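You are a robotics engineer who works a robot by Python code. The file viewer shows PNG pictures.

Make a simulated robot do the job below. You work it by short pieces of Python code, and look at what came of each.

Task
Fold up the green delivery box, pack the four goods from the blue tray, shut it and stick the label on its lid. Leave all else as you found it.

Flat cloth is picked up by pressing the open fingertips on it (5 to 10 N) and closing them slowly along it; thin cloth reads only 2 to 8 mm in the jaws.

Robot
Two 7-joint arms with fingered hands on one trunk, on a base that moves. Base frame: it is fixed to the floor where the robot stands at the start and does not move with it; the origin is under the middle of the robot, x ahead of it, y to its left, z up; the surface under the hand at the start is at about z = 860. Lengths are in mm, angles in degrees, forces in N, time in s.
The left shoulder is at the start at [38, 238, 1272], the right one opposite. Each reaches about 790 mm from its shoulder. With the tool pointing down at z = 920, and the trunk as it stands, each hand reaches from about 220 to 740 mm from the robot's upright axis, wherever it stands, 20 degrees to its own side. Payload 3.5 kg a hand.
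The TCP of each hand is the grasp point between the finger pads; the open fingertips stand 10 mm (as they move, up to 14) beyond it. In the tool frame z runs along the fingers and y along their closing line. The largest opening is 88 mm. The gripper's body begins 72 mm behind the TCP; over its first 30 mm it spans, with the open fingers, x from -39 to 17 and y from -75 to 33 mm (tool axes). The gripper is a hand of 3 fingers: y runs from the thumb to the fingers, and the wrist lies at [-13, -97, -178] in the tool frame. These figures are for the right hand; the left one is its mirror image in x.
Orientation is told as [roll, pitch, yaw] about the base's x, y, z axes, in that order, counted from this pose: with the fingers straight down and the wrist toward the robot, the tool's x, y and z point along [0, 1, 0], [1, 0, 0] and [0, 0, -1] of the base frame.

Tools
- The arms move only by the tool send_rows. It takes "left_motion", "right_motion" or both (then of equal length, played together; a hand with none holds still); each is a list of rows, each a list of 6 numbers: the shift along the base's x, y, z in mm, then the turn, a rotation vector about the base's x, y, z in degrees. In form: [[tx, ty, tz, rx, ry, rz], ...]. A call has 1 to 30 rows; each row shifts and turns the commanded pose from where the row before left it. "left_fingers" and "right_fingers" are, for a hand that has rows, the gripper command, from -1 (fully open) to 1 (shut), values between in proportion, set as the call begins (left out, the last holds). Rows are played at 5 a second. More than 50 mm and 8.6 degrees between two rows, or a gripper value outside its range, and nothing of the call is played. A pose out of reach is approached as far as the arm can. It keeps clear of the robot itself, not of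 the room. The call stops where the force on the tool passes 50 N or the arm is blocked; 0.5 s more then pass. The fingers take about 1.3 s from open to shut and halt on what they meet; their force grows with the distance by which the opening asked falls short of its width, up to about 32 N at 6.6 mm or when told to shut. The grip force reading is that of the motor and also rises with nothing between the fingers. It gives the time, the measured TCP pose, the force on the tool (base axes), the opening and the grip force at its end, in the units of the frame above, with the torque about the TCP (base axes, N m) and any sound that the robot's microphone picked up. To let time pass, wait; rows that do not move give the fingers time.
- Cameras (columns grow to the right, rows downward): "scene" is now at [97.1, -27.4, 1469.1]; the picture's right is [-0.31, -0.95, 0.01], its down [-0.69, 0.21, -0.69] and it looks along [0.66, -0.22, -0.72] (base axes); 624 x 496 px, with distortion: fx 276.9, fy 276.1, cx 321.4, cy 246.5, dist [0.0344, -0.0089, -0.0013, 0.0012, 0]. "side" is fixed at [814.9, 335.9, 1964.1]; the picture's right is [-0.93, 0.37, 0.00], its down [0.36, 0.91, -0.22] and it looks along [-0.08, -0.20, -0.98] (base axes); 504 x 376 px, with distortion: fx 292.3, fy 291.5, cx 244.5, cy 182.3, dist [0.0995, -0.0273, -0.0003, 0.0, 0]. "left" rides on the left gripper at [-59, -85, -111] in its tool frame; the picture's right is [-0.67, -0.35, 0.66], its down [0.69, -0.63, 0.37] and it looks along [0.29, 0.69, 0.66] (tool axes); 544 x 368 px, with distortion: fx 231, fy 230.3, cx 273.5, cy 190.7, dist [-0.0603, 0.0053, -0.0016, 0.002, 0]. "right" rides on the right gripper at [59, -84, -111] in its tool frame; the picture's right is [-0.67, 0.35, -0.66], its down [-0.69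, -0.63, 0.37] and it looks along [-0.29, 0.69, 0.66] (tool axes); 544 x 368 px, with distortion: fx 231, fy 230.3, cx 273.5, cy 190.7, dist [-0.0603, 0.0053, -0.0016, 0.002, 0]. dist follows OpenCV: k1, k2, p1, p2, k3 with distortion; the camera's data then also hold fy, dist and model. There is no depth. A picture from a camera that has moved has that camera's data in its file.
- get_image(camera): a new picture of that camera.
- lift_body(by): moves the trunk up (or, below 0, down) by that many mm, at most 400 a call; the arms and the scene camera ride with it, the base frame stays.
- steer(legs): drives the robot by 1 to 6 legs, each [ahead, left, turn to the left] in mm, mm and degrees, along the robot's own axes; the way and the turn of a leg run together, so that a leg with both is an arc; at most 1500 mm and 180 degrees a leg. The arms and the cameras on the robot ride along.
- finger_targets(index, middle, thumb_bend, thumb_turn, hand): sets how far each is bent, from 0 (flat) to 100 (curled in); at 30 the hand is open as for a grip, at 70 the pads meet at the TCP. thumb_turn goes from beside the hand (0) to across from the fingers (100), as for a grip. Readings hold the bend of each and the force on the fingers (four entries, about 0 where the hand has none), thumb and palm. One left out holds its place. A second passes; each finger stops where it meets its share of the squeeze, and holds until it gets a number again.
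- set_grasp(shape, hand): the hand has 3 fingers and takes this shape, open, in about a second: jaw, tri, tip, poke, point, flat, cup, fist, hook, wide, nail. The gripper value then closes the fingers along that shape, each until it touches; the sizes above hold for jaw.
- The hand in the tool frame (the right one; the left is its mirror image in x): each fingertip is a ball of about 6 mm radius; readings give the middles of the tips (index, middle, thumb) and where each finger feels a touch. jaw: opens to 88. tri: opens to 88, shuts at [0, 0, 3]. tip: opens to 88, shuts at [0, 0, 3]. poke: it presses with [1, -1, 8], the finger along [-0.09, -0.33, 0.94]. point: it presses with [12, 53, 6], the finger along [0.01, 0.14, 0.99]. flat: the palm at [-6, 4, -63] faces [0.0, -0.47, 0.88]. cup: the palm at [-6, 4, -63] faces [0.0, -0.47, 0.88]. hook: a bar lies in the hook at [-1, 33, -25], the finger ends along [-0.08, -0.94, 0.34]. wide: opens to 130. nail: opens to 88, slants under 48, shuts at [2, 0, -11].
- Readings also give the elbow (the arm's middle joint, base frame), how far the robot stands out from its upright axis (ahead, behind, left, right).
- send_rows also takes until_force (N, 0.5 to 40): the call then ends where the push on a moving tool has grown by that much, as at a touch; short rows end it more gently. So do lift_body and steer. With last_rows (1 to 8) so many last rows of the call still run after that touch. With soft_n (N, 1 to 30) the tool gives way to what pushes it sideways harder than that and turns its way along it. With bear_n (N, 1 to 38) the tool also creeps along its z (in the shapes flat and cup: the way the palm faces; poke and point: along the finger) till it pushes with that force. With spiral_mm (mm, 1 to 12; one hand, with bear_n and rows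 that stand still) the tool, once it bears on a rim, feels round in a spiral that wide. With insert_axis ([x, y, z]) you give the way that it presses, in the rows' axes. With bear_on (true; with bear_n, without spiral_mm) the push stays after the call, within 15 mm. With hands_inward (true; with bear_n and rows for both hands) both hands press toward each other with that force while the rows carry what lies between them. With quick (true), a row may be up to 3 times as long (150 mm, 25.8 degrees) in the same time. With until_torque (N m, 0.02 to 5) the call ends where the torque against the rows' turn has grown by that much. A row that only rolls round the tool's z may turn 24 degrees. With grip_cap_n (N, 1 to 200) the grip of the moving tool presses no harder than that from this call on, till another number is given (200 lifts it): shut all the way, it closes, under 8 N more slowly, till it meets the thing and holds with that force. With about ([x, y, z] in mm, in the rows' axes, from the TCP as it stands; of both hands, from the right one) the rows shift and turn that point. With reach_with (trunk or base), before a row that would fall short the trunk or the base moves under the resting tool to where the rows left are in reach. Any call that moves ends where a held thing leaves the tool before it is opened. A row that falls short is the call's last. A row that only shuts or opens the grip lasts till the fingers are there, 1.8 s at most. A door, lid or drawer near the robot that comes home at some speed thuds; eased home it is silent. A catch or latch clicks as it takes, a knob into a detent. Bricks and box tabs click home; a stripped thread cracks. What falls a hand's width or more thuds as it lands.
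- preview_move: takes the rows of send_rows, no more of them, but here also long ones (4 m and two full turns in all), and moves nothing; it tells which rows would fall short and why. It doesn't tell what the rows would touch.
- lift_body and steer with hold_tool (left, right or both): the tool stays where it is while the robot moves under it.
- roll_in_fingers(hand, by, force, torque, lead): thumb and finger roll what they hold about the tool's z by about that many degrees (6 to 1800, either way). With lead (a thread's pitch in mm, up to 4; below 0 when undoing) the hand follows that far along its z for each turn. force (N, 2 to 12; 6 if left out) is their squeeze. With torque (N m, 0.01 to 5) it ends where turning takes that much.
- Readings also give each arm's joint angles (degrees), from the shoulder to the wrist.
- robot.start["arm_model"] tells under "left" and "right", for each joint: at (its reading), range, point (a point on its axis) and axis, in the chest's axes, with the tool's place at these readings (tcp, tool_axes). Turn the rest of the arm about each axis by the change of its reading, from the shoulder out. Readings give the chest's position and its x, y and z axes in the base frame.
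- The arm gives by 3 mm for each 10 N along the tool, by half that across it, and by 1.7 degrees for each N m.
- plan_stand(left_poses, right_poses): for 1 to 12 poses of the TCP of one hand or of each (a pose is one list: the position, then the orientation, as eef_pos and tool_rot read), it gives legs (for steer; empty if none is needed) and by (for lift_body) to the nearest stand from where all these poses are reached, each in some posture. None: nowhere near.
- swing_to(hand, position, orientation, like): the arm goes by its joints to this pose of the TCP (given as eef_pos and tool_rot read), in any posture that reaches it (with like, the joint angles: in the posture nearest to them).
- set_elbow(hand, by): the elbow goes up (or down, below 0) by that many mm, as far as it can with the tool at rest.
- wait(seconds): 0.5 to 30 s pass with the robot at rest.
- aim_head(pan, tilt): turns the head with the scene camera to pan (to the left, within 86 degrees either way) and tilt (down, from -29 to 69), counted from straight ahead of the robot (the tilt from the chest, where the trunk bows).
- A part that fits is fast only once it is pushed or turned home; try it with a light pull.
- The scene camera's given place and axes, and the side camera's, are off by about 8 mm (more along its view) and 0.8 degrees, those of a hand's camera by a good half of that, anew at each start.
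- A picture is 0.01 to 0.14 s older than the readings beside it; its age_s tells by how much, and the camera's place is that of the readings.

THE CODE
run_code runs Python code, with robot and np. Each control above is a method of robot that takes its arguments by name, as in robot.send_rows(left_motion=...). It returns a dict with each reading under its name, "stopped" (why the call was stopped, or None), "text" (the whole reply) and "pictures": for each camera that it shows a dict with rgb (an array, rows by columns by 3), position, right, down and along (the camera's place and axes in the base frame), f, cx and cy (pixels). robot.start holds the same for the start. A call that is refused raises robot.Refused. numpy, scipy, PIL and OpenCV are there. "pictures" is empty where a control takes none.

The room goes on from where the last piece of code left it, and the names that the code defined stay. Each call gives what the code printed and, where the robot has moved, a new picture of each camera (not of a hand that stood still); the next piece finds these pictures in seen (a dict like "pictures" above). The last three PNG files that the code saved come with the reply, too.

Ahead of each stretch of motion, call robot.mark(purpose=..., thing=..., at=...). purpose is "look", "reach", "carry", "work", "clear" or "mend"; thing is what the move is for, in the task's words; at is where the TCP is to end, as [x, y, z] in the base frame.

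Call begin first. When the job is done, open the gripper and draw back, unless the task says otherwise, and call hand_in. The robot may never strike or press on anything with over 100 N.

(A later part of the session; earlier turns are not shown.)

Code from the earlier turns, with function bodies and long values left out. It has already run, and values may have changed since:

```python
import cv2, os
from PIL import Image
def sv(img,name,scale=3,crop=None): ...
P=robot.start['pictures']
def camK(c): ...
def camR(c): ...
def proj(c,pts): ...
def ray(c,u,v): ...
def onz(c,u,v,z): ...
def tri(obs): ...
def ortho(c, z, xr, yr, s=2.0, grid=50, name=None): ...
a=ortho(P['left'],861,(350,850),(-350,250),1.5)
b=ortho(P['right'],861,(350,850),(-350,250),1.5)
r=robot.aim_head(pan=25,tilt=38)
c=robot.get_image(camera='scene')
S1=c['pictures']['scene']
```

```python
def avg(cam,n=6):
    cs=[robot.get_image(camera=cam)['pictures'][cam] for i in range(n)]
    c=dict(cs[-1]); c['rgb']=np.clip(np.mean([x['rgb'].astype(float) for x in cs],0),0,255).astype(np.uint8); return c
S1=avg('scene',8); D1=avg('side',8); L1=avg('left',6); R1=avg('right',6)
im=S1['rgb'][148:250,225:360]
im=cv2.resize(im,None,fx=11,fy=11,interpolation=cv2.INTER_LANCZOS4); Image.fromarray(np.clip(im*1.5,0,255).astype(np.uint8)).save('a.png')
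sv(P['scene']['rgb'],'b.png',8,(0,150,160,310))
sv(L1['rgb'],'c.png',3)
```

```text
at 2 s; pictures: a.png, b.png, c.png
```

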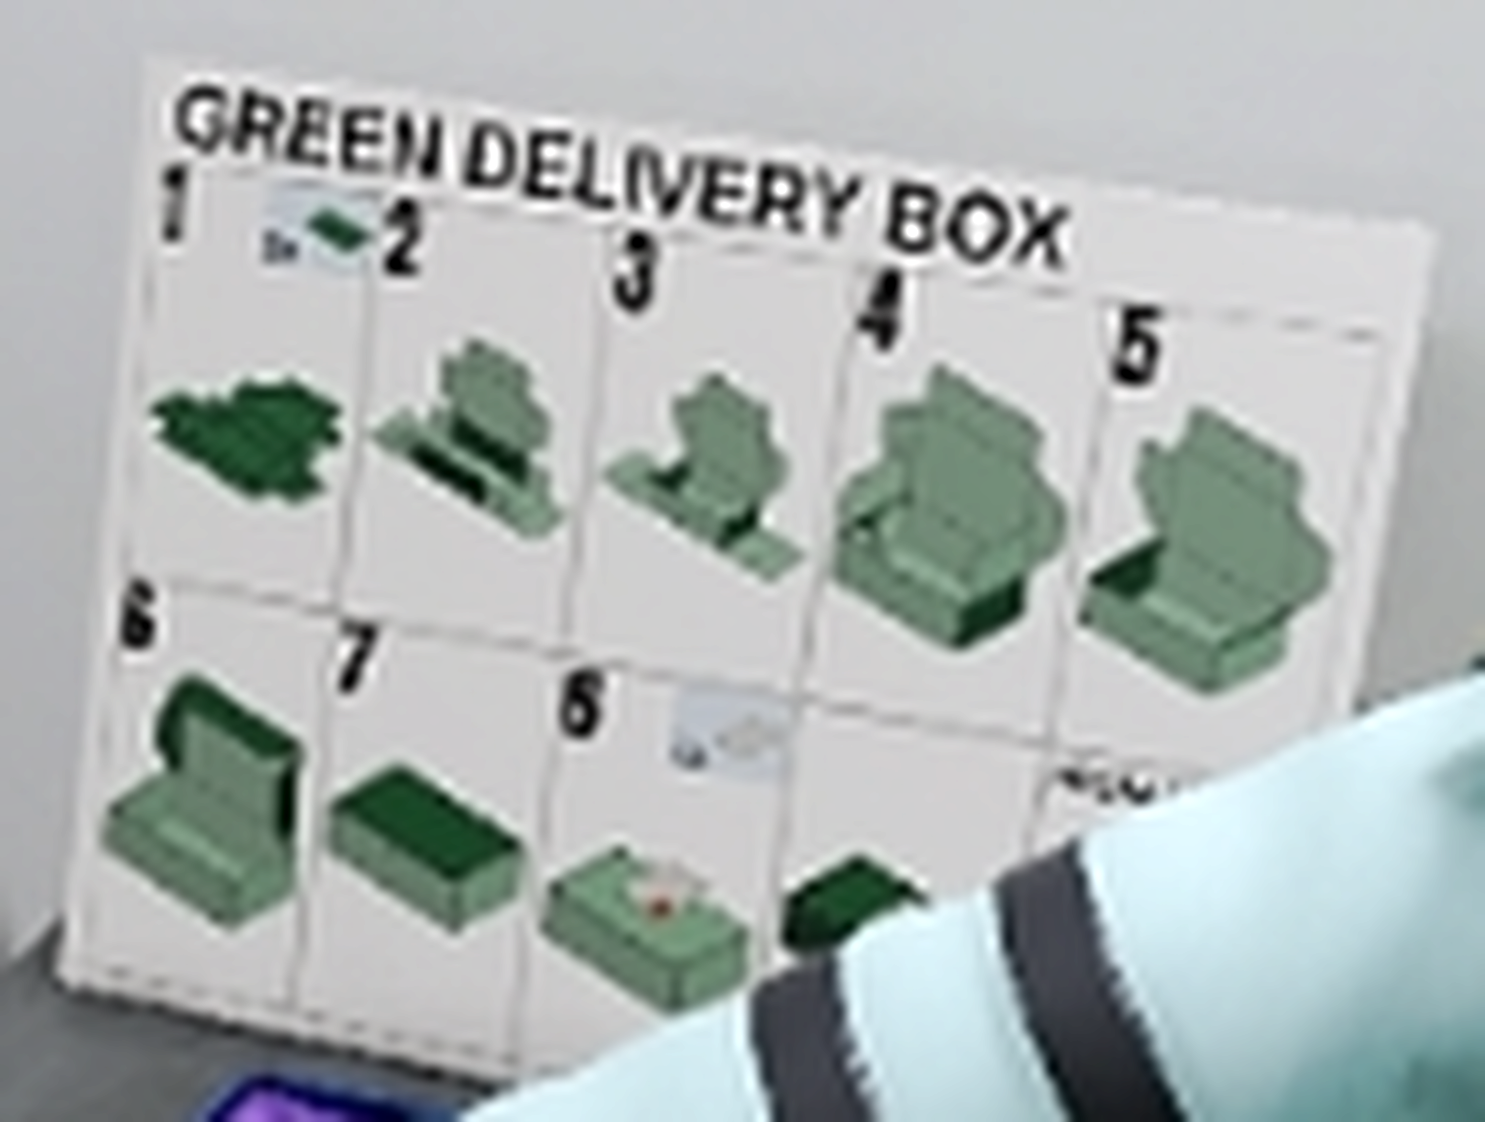

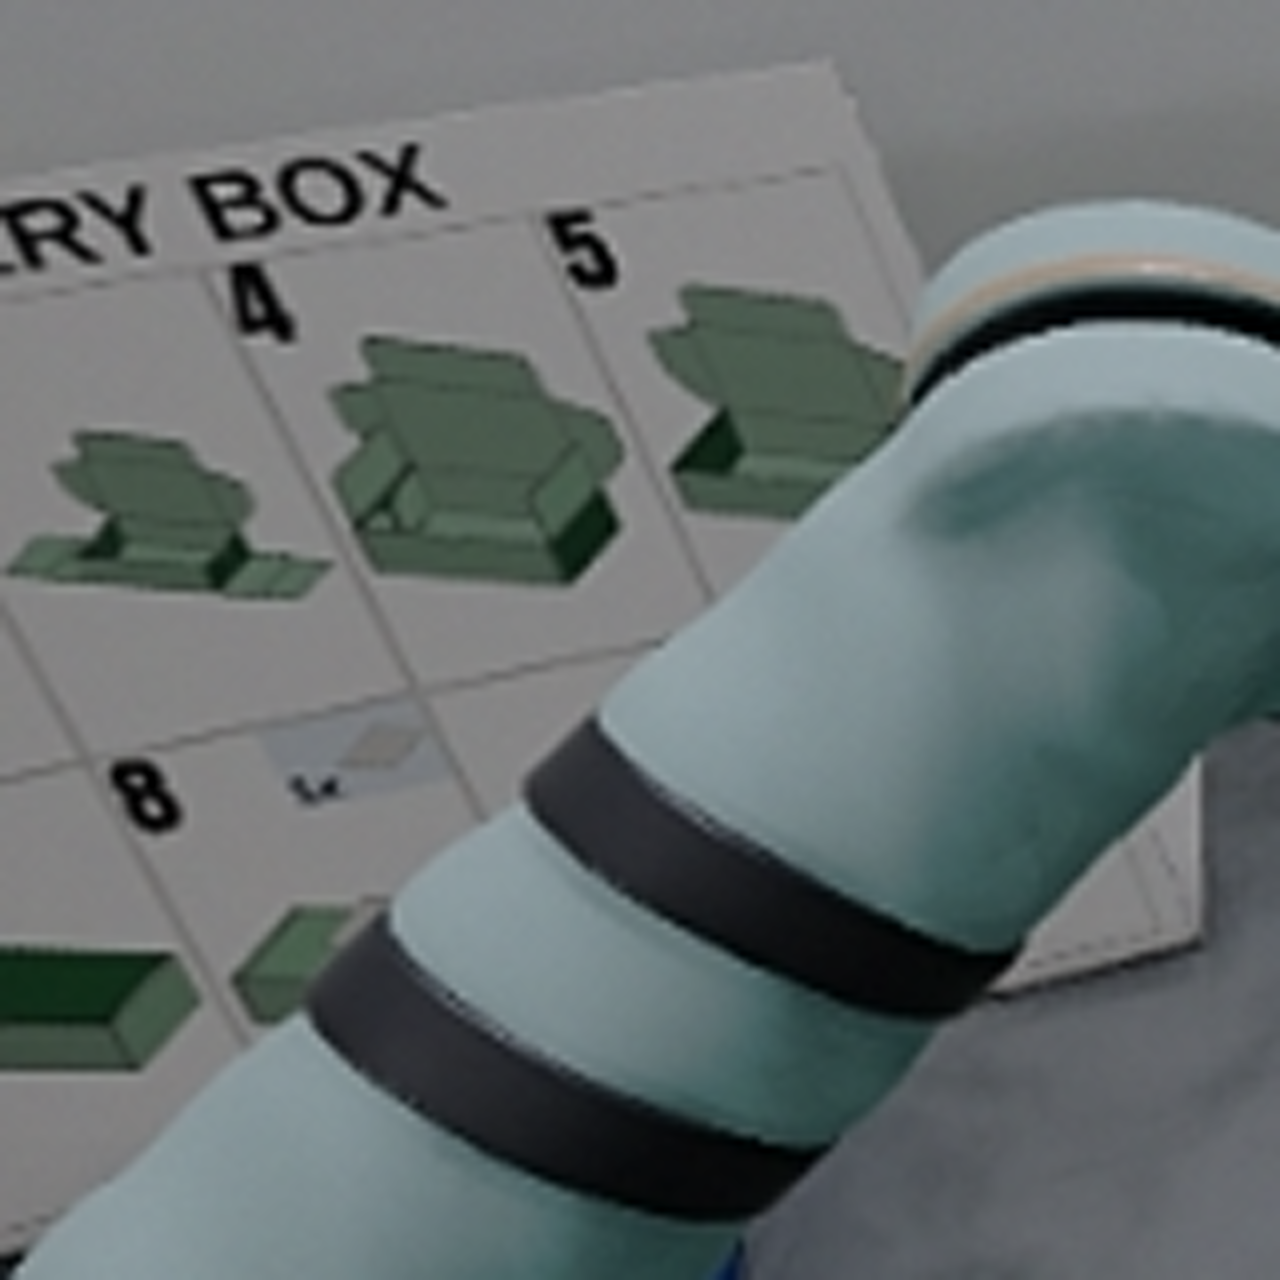

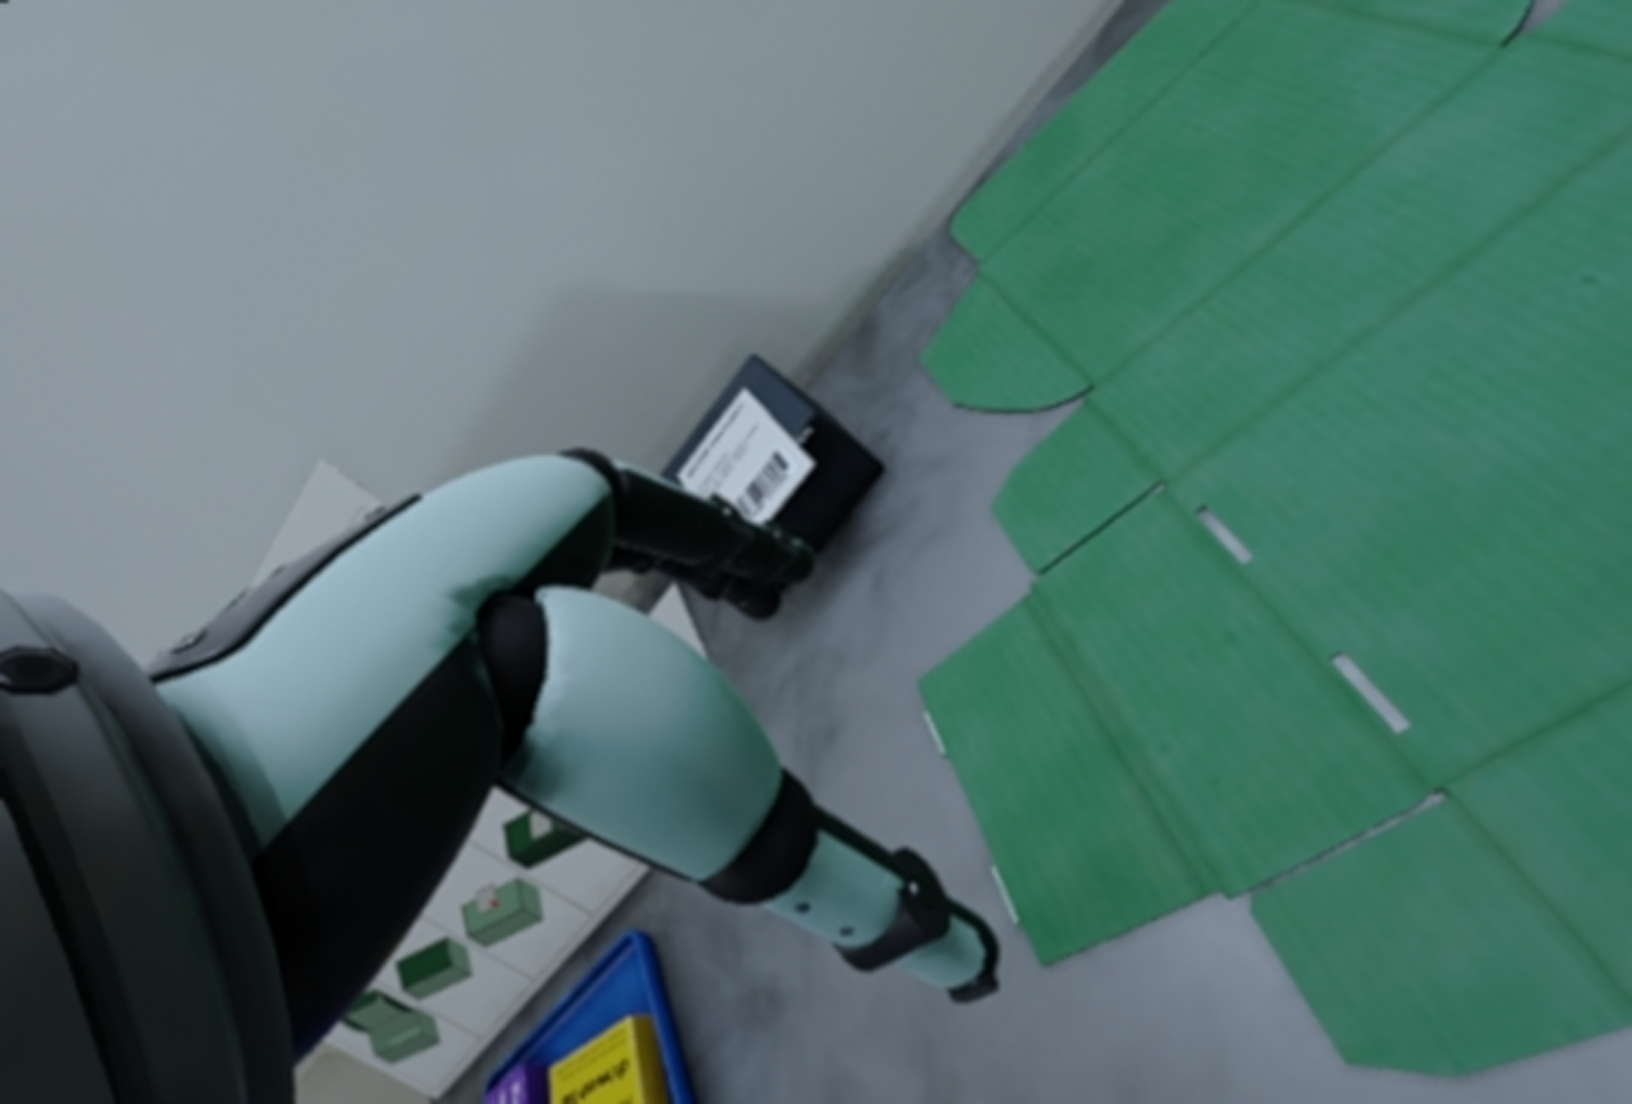

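```python
def zoom(c,crop,s,name=None,g=10,gain=1.0,marks=None):
    x0,y0,x1,y1=crop
    img=c['rgb'] if isinstance(c,dict) else c
    im=cv2.resize(np.ascontiguousarray(img[y0:y1,x0:x1]),None,fx=s,fy=s,interpolation=cv2.INTER_CUBIC)
    im=np.clip(im.astype(float)*gain,0,255).astype(np.uint8)
    if g:
        for x in range(int(np.ceil(x0/g))*g,x1,g):
            X=int((x-x0+.5)*s); cv2.line(im,(X,0),(X,6),(255,255,0),1); cv2.putText(im,str(x),(X-12,18),0,0.4,(255,255,0),1)
            for y in range(int(np.ceil(y0/g))*g,y1,g):
                Y=int((y-y0+.5)*s); cv2.circle(im,(X,Y),1,(255,50,50),-1)
        for y in range(int(np.ceil(y0/g))*g,y1,g):
            Y=int((y-y0+.5)*s); cv2.putText(im,str(y),(2,Y+4),0,0.4,(255,255,0),1)
    if marks is not None:
        for u,v in marks: cv2.drawMarker(im,(int((u-x0+.5)*s),int((v-y0+.5)*s)),(255,0,255),cv2.MARKER_CROSS,9,1)
    if name: Image.fromarray(im).save(name)
    return im
S0=P['scene']
zoom(L1,(290,0,544,368),4,'a.png',20,1.4)
zoom(R1,(0,0,330,290),4.5,'b.png',20,1.4)
zoom(S1,(340,235,624,465),5.5,'c.png',20,1.4)
```

```text
at 2 s; pictures: a.png, b.png, c.png
```

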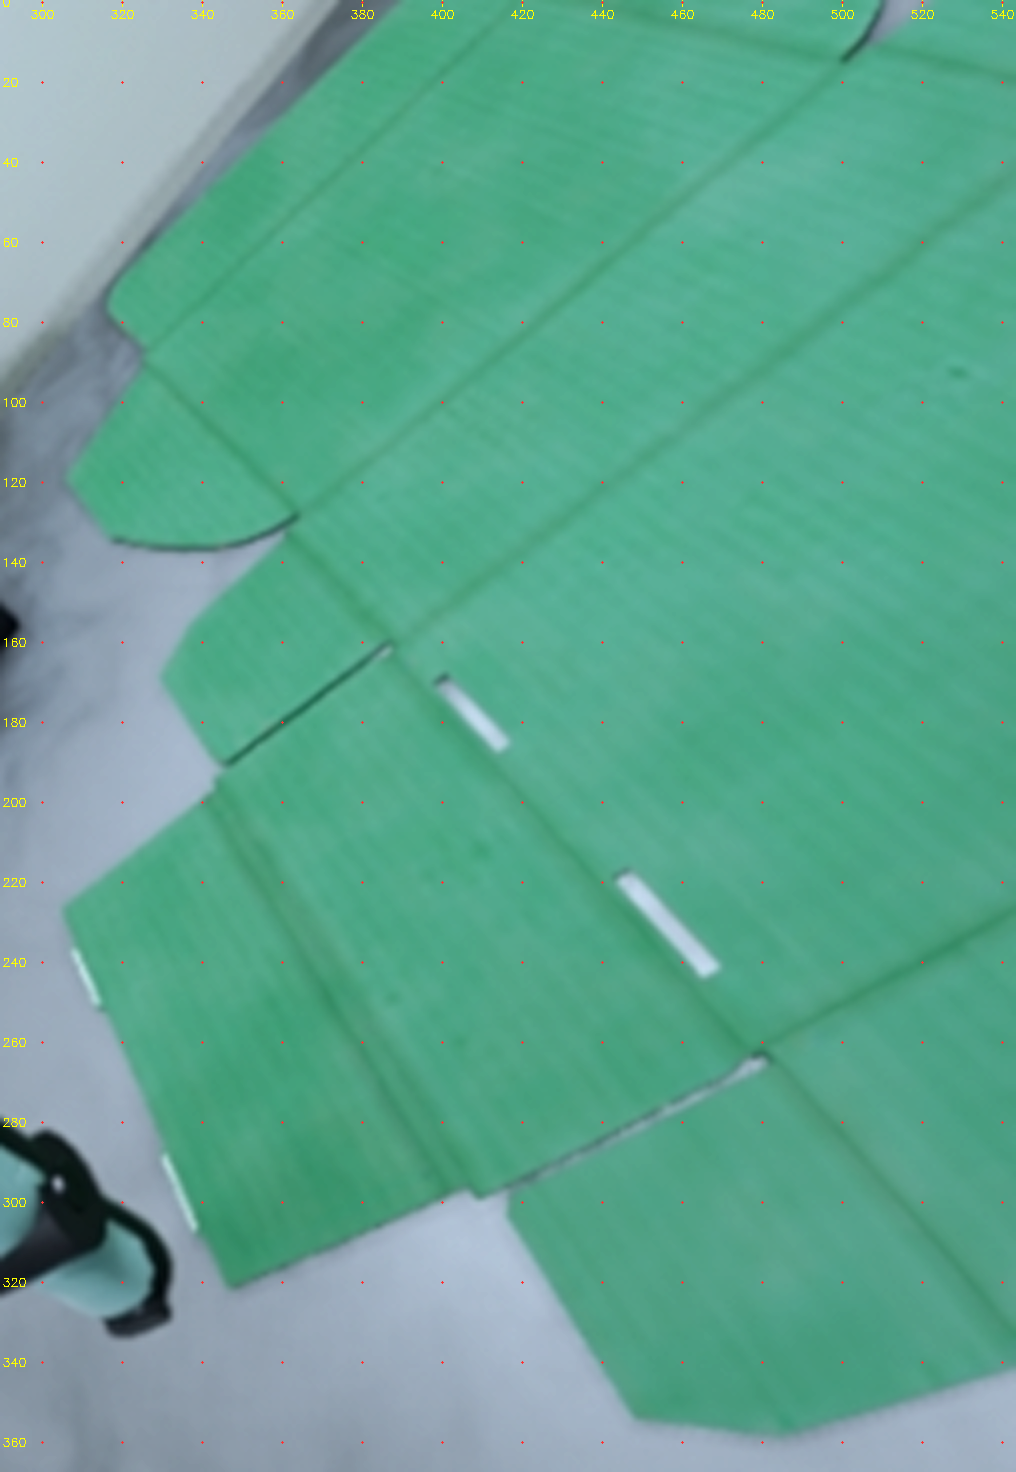

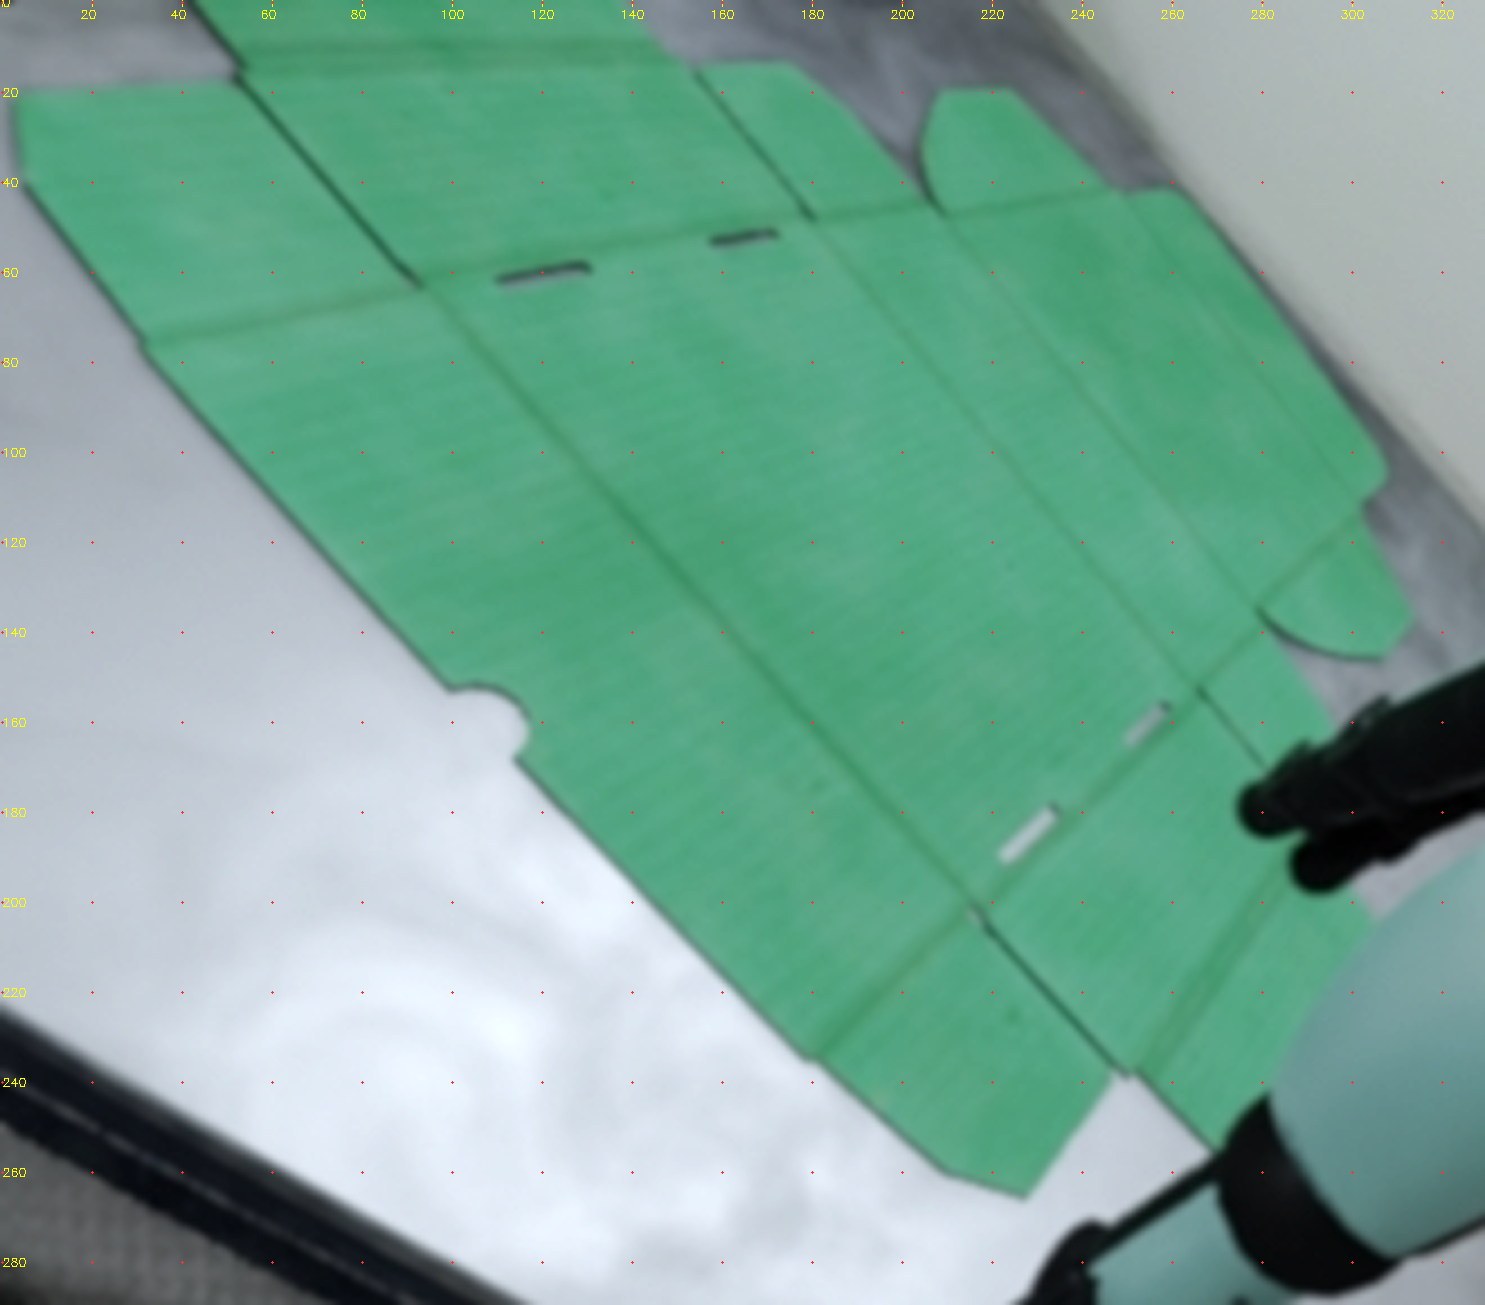

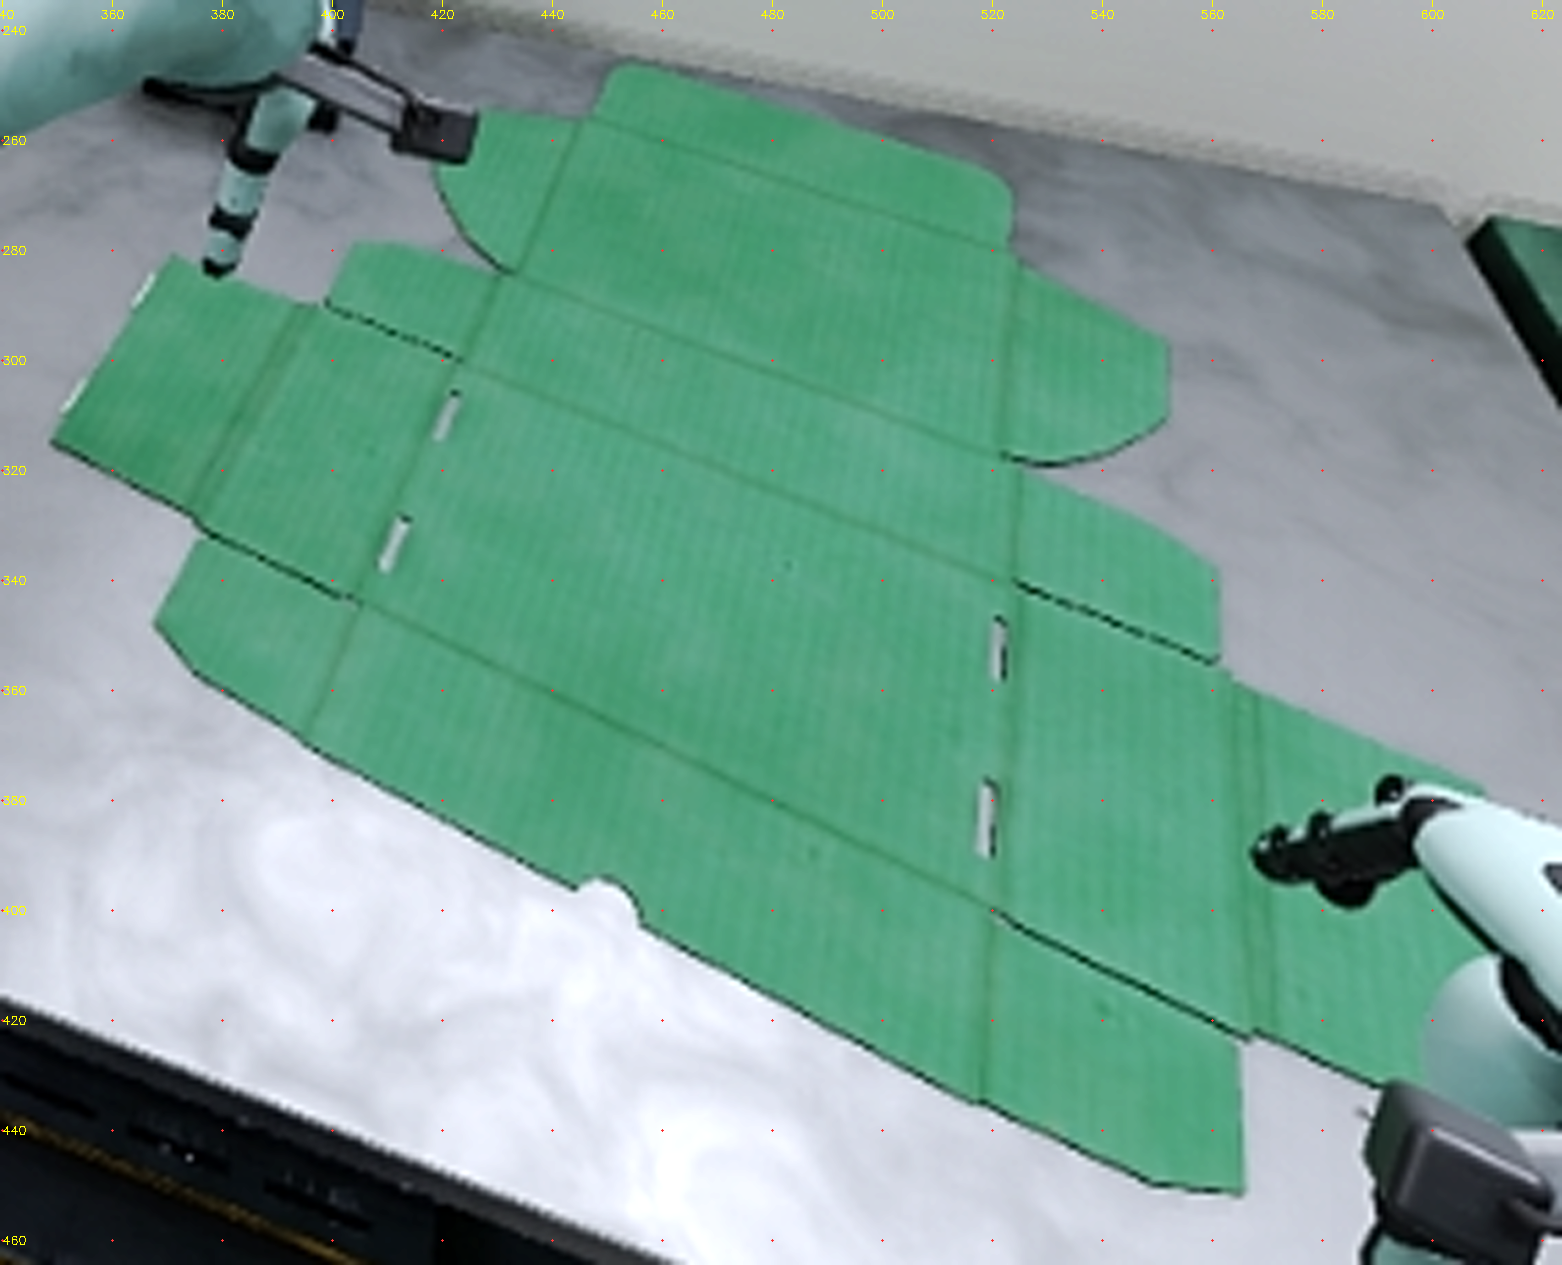

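```python
zoom(D1,(150,40,320,235),7.5,'a.png',10,1.2)
zoom(S0,(180,185,400,345),7,'b.png',10,1.5)
```

```text
at 2 s; pictures: a.png, b.png
```

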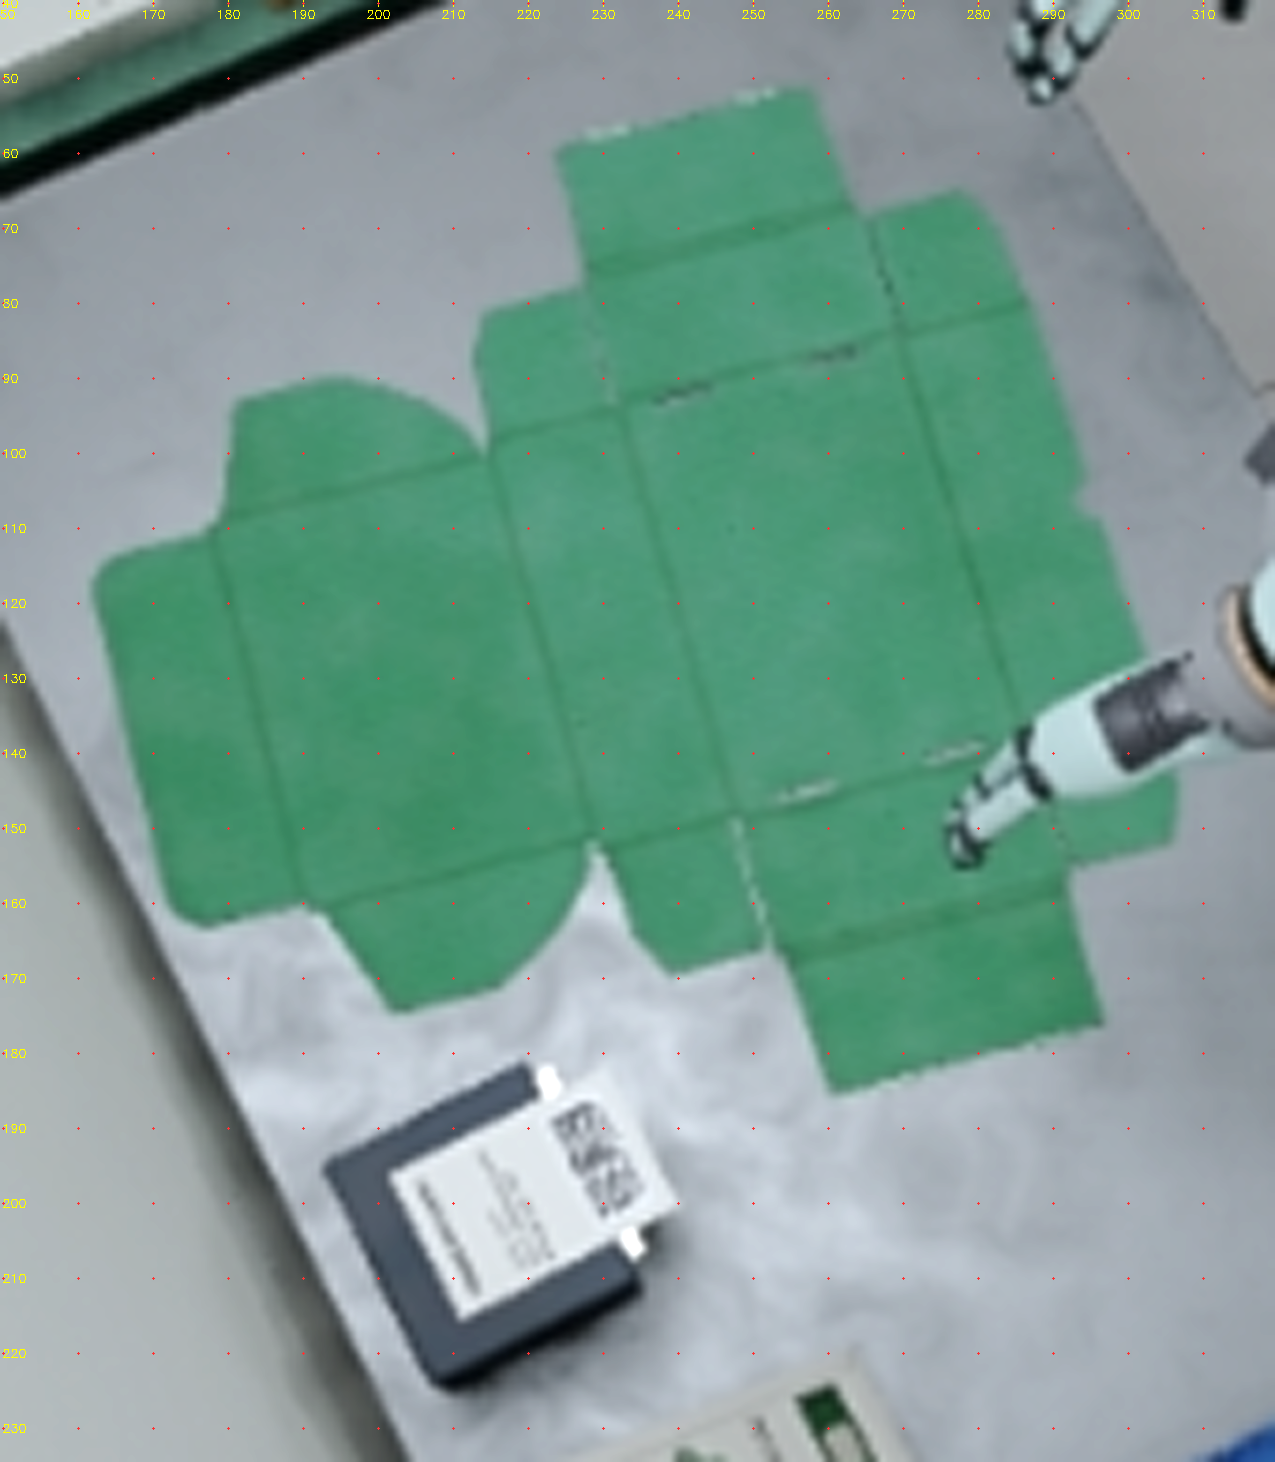

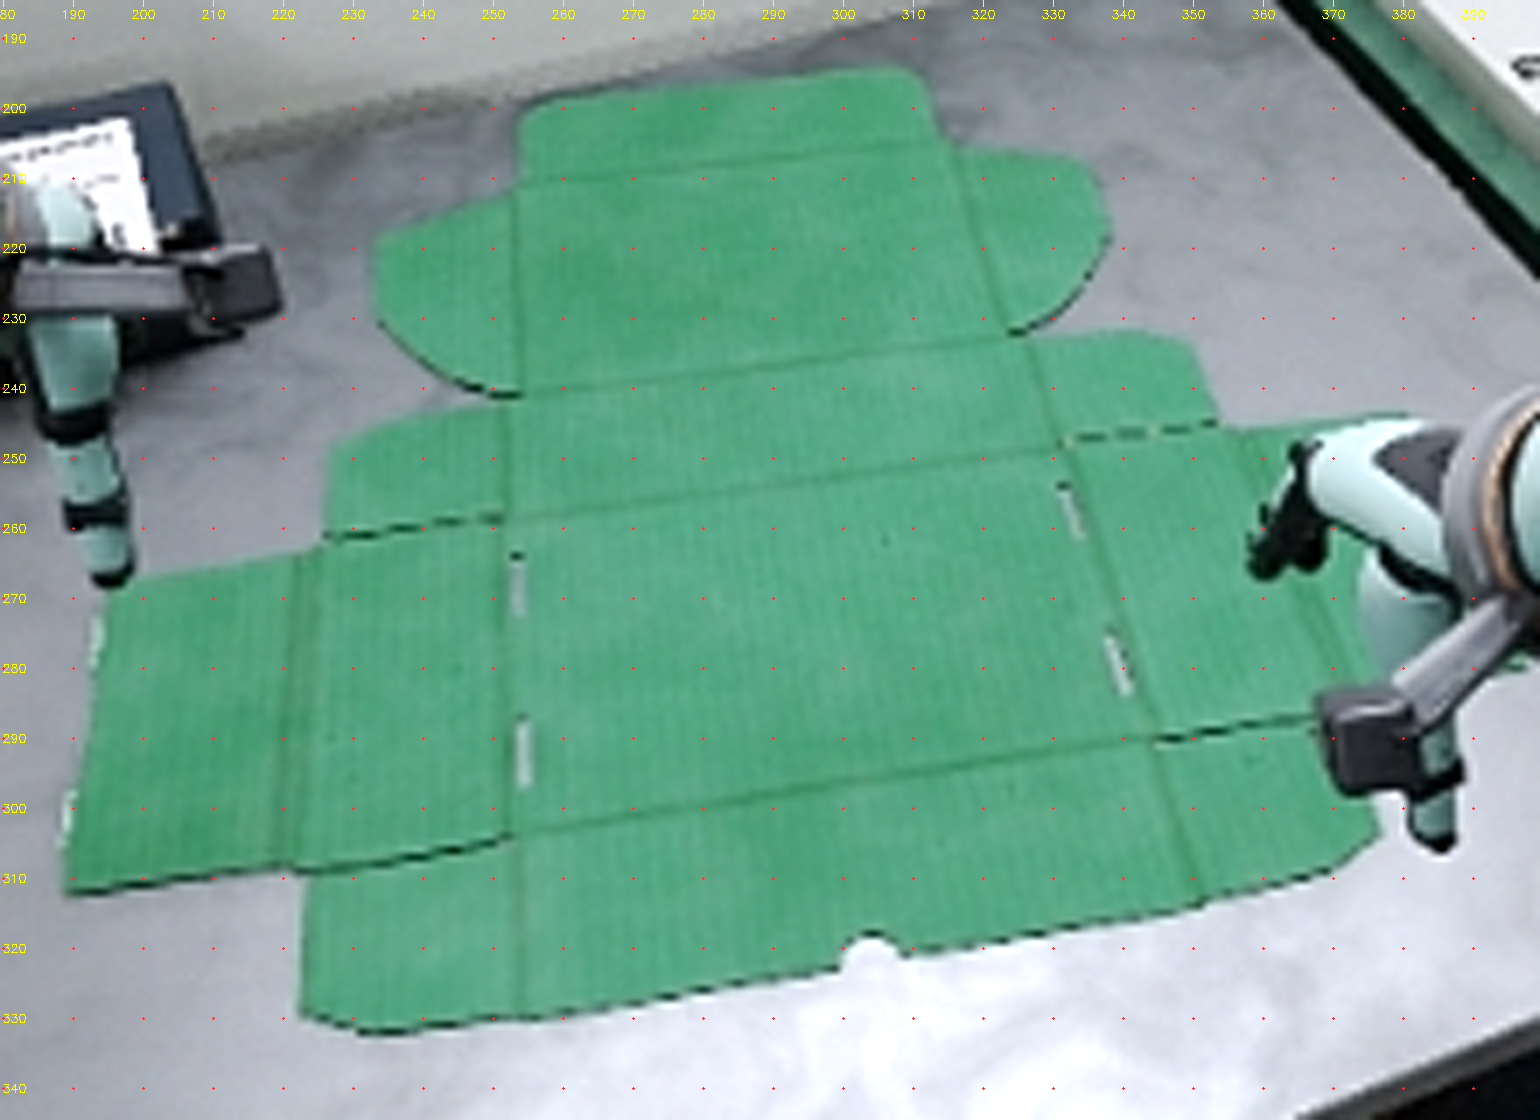

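```python
from scipy.spatial.transform import Rotation as Rot
from scipy.optimize import least_squares
def cv(d,x0,y0,s): return {k:(x0+v[0]/s-.5,y0+v[1]/s-.5) for k,v in d.items()}
oL=cv(dict(sLB=(473,714),sLF=(668,924),BL=(393,645),FL=(762,1048),iLb=(62,908),iLf=(232,1287),oLf=(479,1197),eFL=(636,1417),eFL2=(790,1438),eBL=(160,678),wL1=(66,480),wL2=(112,540),hL=(299,515),hR=(843,62),tL=(147,355),spot=(957,373)),290,0,4)
oR=cv(dict(sLB=(744,238),sLF=(544,273),sRB=(1148,725),sRF=(1029,835),FL=(424,286),BL=(814,219),BR=(1198,688),FR=(978,908),nL=(449,689),nR=(516,759),fL=(143,348),fR=(808,1060),eFR=(1025,1197),eFR2=(945,1172),eFL=(14,95),oRf=(1128,1077),wL1=(1013,89),wL2=(938,90),wR1=(1413,620),wR2=(1382,658),hR=(1258,609),hL=(945,216),eBL=(793,62)),0,0,4.5)
oS1=cv(dict(sLB=(447,416),sLF=(395,544),sRB=(1000,649),sRF=(987,818),FL=(358,601),BL=(460,360),BR=(1016,582),FR=(997,912),nL=(577,888),nR=(641,924),fL=(303,740),fR=(980,1103),eFR=(1243,1194),eFR2=(1155,1184),eFL=(155,624),eFL2=(195,675),iLb=(173,254),iLf=(51,442),oRf=(1249,1040),wR1=(1167,342),wR2=(1168,420),hR=(1003,455),hL=(514,272),eBL=(353,243),eBR=(1219,568),spot=(790,565),tL=(592,118),tR=(1011,250)),340,235,5.5)
oS0=cv(dict(sLB=(517,585),sLF=(524,751),sRB=(1071,510),sRF=(1118,663),FL=(512,835),BL=(505,519),BR=(1068,446),FR=(1150,738),nL=(840,969),nR=(903,955),eFR=(1381,831),eFR2=(1333,870),eFL=(301,1015),eFL2=(375,1033),iLf=(64,893),wL1=(376,238),wL2=(376,315),wR1=(1095,165),wR2=(1112,232),hL=(524,397),hR=(1008,334),eBL=(329,446),eBR=(1193,343),spot=(885,540)),180,185,7)
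oD=cv(dict(sLB=(806,792),sLF=(955,753),sRB=(682,394),sRF=(830,356),BL=(735,812),BR=(620,407),FR=(903,333),iLb=(833,1094),iLf=(1104,1023),iRb=(555,146),iRf=(813,87),eBL=(674,976),eBR=(484,312),eFR=(963,189),eFL=(1172,843),wL1=(395,1013),wL2=(497,988),wR1=(234,400),wR2=(330,376),hL=(593,838),hR=(487,458),nL=(1100,518),nR=(1086,477),fR=(1028,302),tL=(302,905),tR=(216,530)),150,40,7.5)
R0=np.array([[0,1,0],[1,0,0],[0,0,-1.]]).T
def rpy2R(rpy): return Rot.from_euler('xyz',rpy,degrees=True).as_matrix()@R0
def R2rpy(R): return Rot.from_matrix(R@R0.T).as_euler('xyz',degrees=True)
def tipsW(r,h): return np.array(r[h+'_eef_pos'])+np.array(r[h+'_fingertips'])@rpy2R(r[h+'_tool_rot']).T
st=robot.start
tl,tr=tipsW(st,'left'),tipsW(st,'right')
known=[('S0',tl[2],(180+112/7-.5,185+570/7-.5)),('S0',tr[2],(180+1432/7-.5,185+832/7-.5)),('S0',tr[0],(180+1265/7-.5,185+563/7-.5)),
 ('S1',tl[2],(340+218/5.5-.5,235+264/5.5-.5)),('S1',tr[0],(340+1270/5.5-.5,235+860/5.5-.5))]
def corr(c,e):
    R=camR(c); d=dict(c); d['position']=np.array(c['position'])+R.T@e[:3]
    R2=Rot.from_rotvec(np.radians(e[3:])).as_matrix()@R
    d['right'],d['down'],d['along']=R2; return d
views={'L':(L1,oL,0),'R':(R1,oR,1),'S0':(S0,oS0,2),'S1':(S1,oS1,2),'D':(D1,oD,3)}
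names=sorted({k for v in views.values() for k in v[1]}-{'iRb','iRf','oLf'})
X0=np.array([next(onz(v[0],*v[1][n],862) for v in views.values() if n in v[1]) for n in names])
sig=np.array([[3,3,3,.3,.3,.3]]*2+[[4,4,7,.5,.5,.5]]*2)
basepts=['sLB','sLF','sRB','sRF','BL','FL','BR','FR','spot']
def res(p):
    E=p[:24].reshape(4,6); zb=p[24]; X=p[25:].reshape(-1,3); out=[(E/sig).ravel()]
    for k,(c,o,i) in views.items():
        cc=corr(c,E[i]); ns=[n for n in o if n in names]
        out.append(((proj(cc,X[[names.index(n) for n in ns]])-np.array([o[n] for n in ns]))/0.5).ravel())
    for k,Xw,uv in known: out.append((proj(corr(views[k][0],E[views[k][2]]),Xw)[0]-uv)/1.0)
    out.append((X[[names.index(n) for n in basepts],2]-zb)/0.3); out.append([(zb-863)/5])
    return np.concatenate(out)
sol=least_squares(res,np.r_[np.zeros(24),862,X0.ravel()],loss='soft_l1')
E=sol.x[:24].reshape(4,6); X=dict(zip(names,sol.x[25:].reshape(-1,3)))
np.set_printoptions(precision=1,suppress=True,linewidth=160)
print(E,sol.x[24],np.sqrt(np.mean(sol.fun**2)))
C=np.mean([X[n] for n in ['sLB','sLF','sRB','sRF']],0)
dv=(X['sLB']+X['sLF']-X['sRB']-X['sRF']); yaw=np.degrees(np.arctan2(-dv[0],dv[1])); print(C,yaw)
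Rb=Rot.from_euler('z',yaw,degrees=True).as_matrix()
for n in names: print(n,X[n],(X[n]-C)@Rb)
```

```text
[[ -2.2  -2.2   0.   -0.1   0.2   0.1]
 [  3.6   0.8  -0.5   0.2   0.3  -0.1]
 [  2.    2.9 -17.3  -0.5  -0.    0.2]
 [ -0.8   1.    0.7   0.4  -0.   -0.2]] 865.5355869086137 0.5471032087018314
[ 572.5 -114.7  865.5] -6.478088030076045
BL [666.6  -4.6 865.5] [ 81. 120.   0.]
BR [ 639.1 -243.9  865.6] [  80.7 -120.9    0.1]
FL [508.5  14.  865.5] [-78.2 120.6  -0. ]
FR [ 480.1 -226.6  865.6] [ -79.2 -121.6    0. ]
eBL [730.   62.6 865.8] [136.5 193.9   0.3]
eBR [ 684.9 -323.8  865.5] [ 135.2 -195.     0. ]
eFL [460.5  93.9 864.4] [-134.9  194.6   -1.1]
eFL2 [444.1  69.7 865.3] [-148.4  168.7   -0.2]
eFR [ 414.5 -290.7  867. ] [-137.2 -192.7    1.5]
eFR2 [ 405.5 -265.9  866.6] [-148.9 -169.     1. ]
fL [434.8  21.7 864.1] [-152.2  120.    -1.4]
fR [ 406.7 -216.   865.7] [-153.3 -119.3    0.2]
hL [740.6 -21.2 865.3] [156.5 111.9  -0.2]
hR [ 714.3 -243.9  865.9] [ 155.5 -112.4    0.4]
iLb [677.  151.9 866.9] [ 73.8 276.6   1.3]
iLf [532.9 169.2 863.5] [-71.4 277.6  -2. ]
nL [421.4 -85.8 864.9] [-153.4   11.7   -0.6]
nR [ 419.1 -108.9  864.8] [-153.1  -11.5   -0.8]
oRf [ 470.3 -302.1  865.2] [ -80.5 -197.7   -0.3]
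sLB [627.2  -3.4 865.6] [ 41.8 116.7   0. ]
sLF [544.2   6.2 865.5] [-41.8 116.9   0. ]
sRB [ 601.1 -235.8  865.5] [  42.  -117.1   -0. ]
sRF [ 517.6 -225.7  865.5] [ -42.  -116.5   -0. ]
spot [ 607.7 -155.3  865.5] [ 39.5 -36.4   0. ]
tL [893.  -42.9 864.5] [310.3 107.5  -1. ]
tR [ 863.2 -255.4  869.9] [ 304.7 -107.     4.4]
wL1 [869.1  29.5 866.2] [278.4 176.7   0.7]
wL2 [812.9  36.3 865. ] [221.8 177.2  -0.6]
wR1 [ 828.6 -323.4  864.6] [ 278.  -178.5   -1. ]
wR2 [ 774.8 -317.4  863.5] [ 223.9 -178.6   -2.1]
at 2 s; pictures: none, as the robot has not moved
```

```python
EC={'left':E[0].copy(),'right':E[1].copy(),'scene':E[2].copy(),'side':E[3].copy()}
def cc(c,cam): return corr(c,EC[cam])
a=zoom(L1,(255,245,345,345),8,None,10,2.0); b=zoom(R1,(200,235,290,335),8,None,10,2.0)
Image.fromarray(np.hstack([a,b])).save('a.png')
a=zoom(L1,(190,135,290,215),8,None,10,3.0); b=zoom(R1,(265,130,365,210),8,None,10,3.0)
Image.fromarray(np.hstack([a,b])).save('b.png')
ortho(cc(D1,'side'),862,(150,1050),(-650,750),1.1,name='c.png')
```

```text
at 2 s; pictures: a.png, b.png, c.png
```

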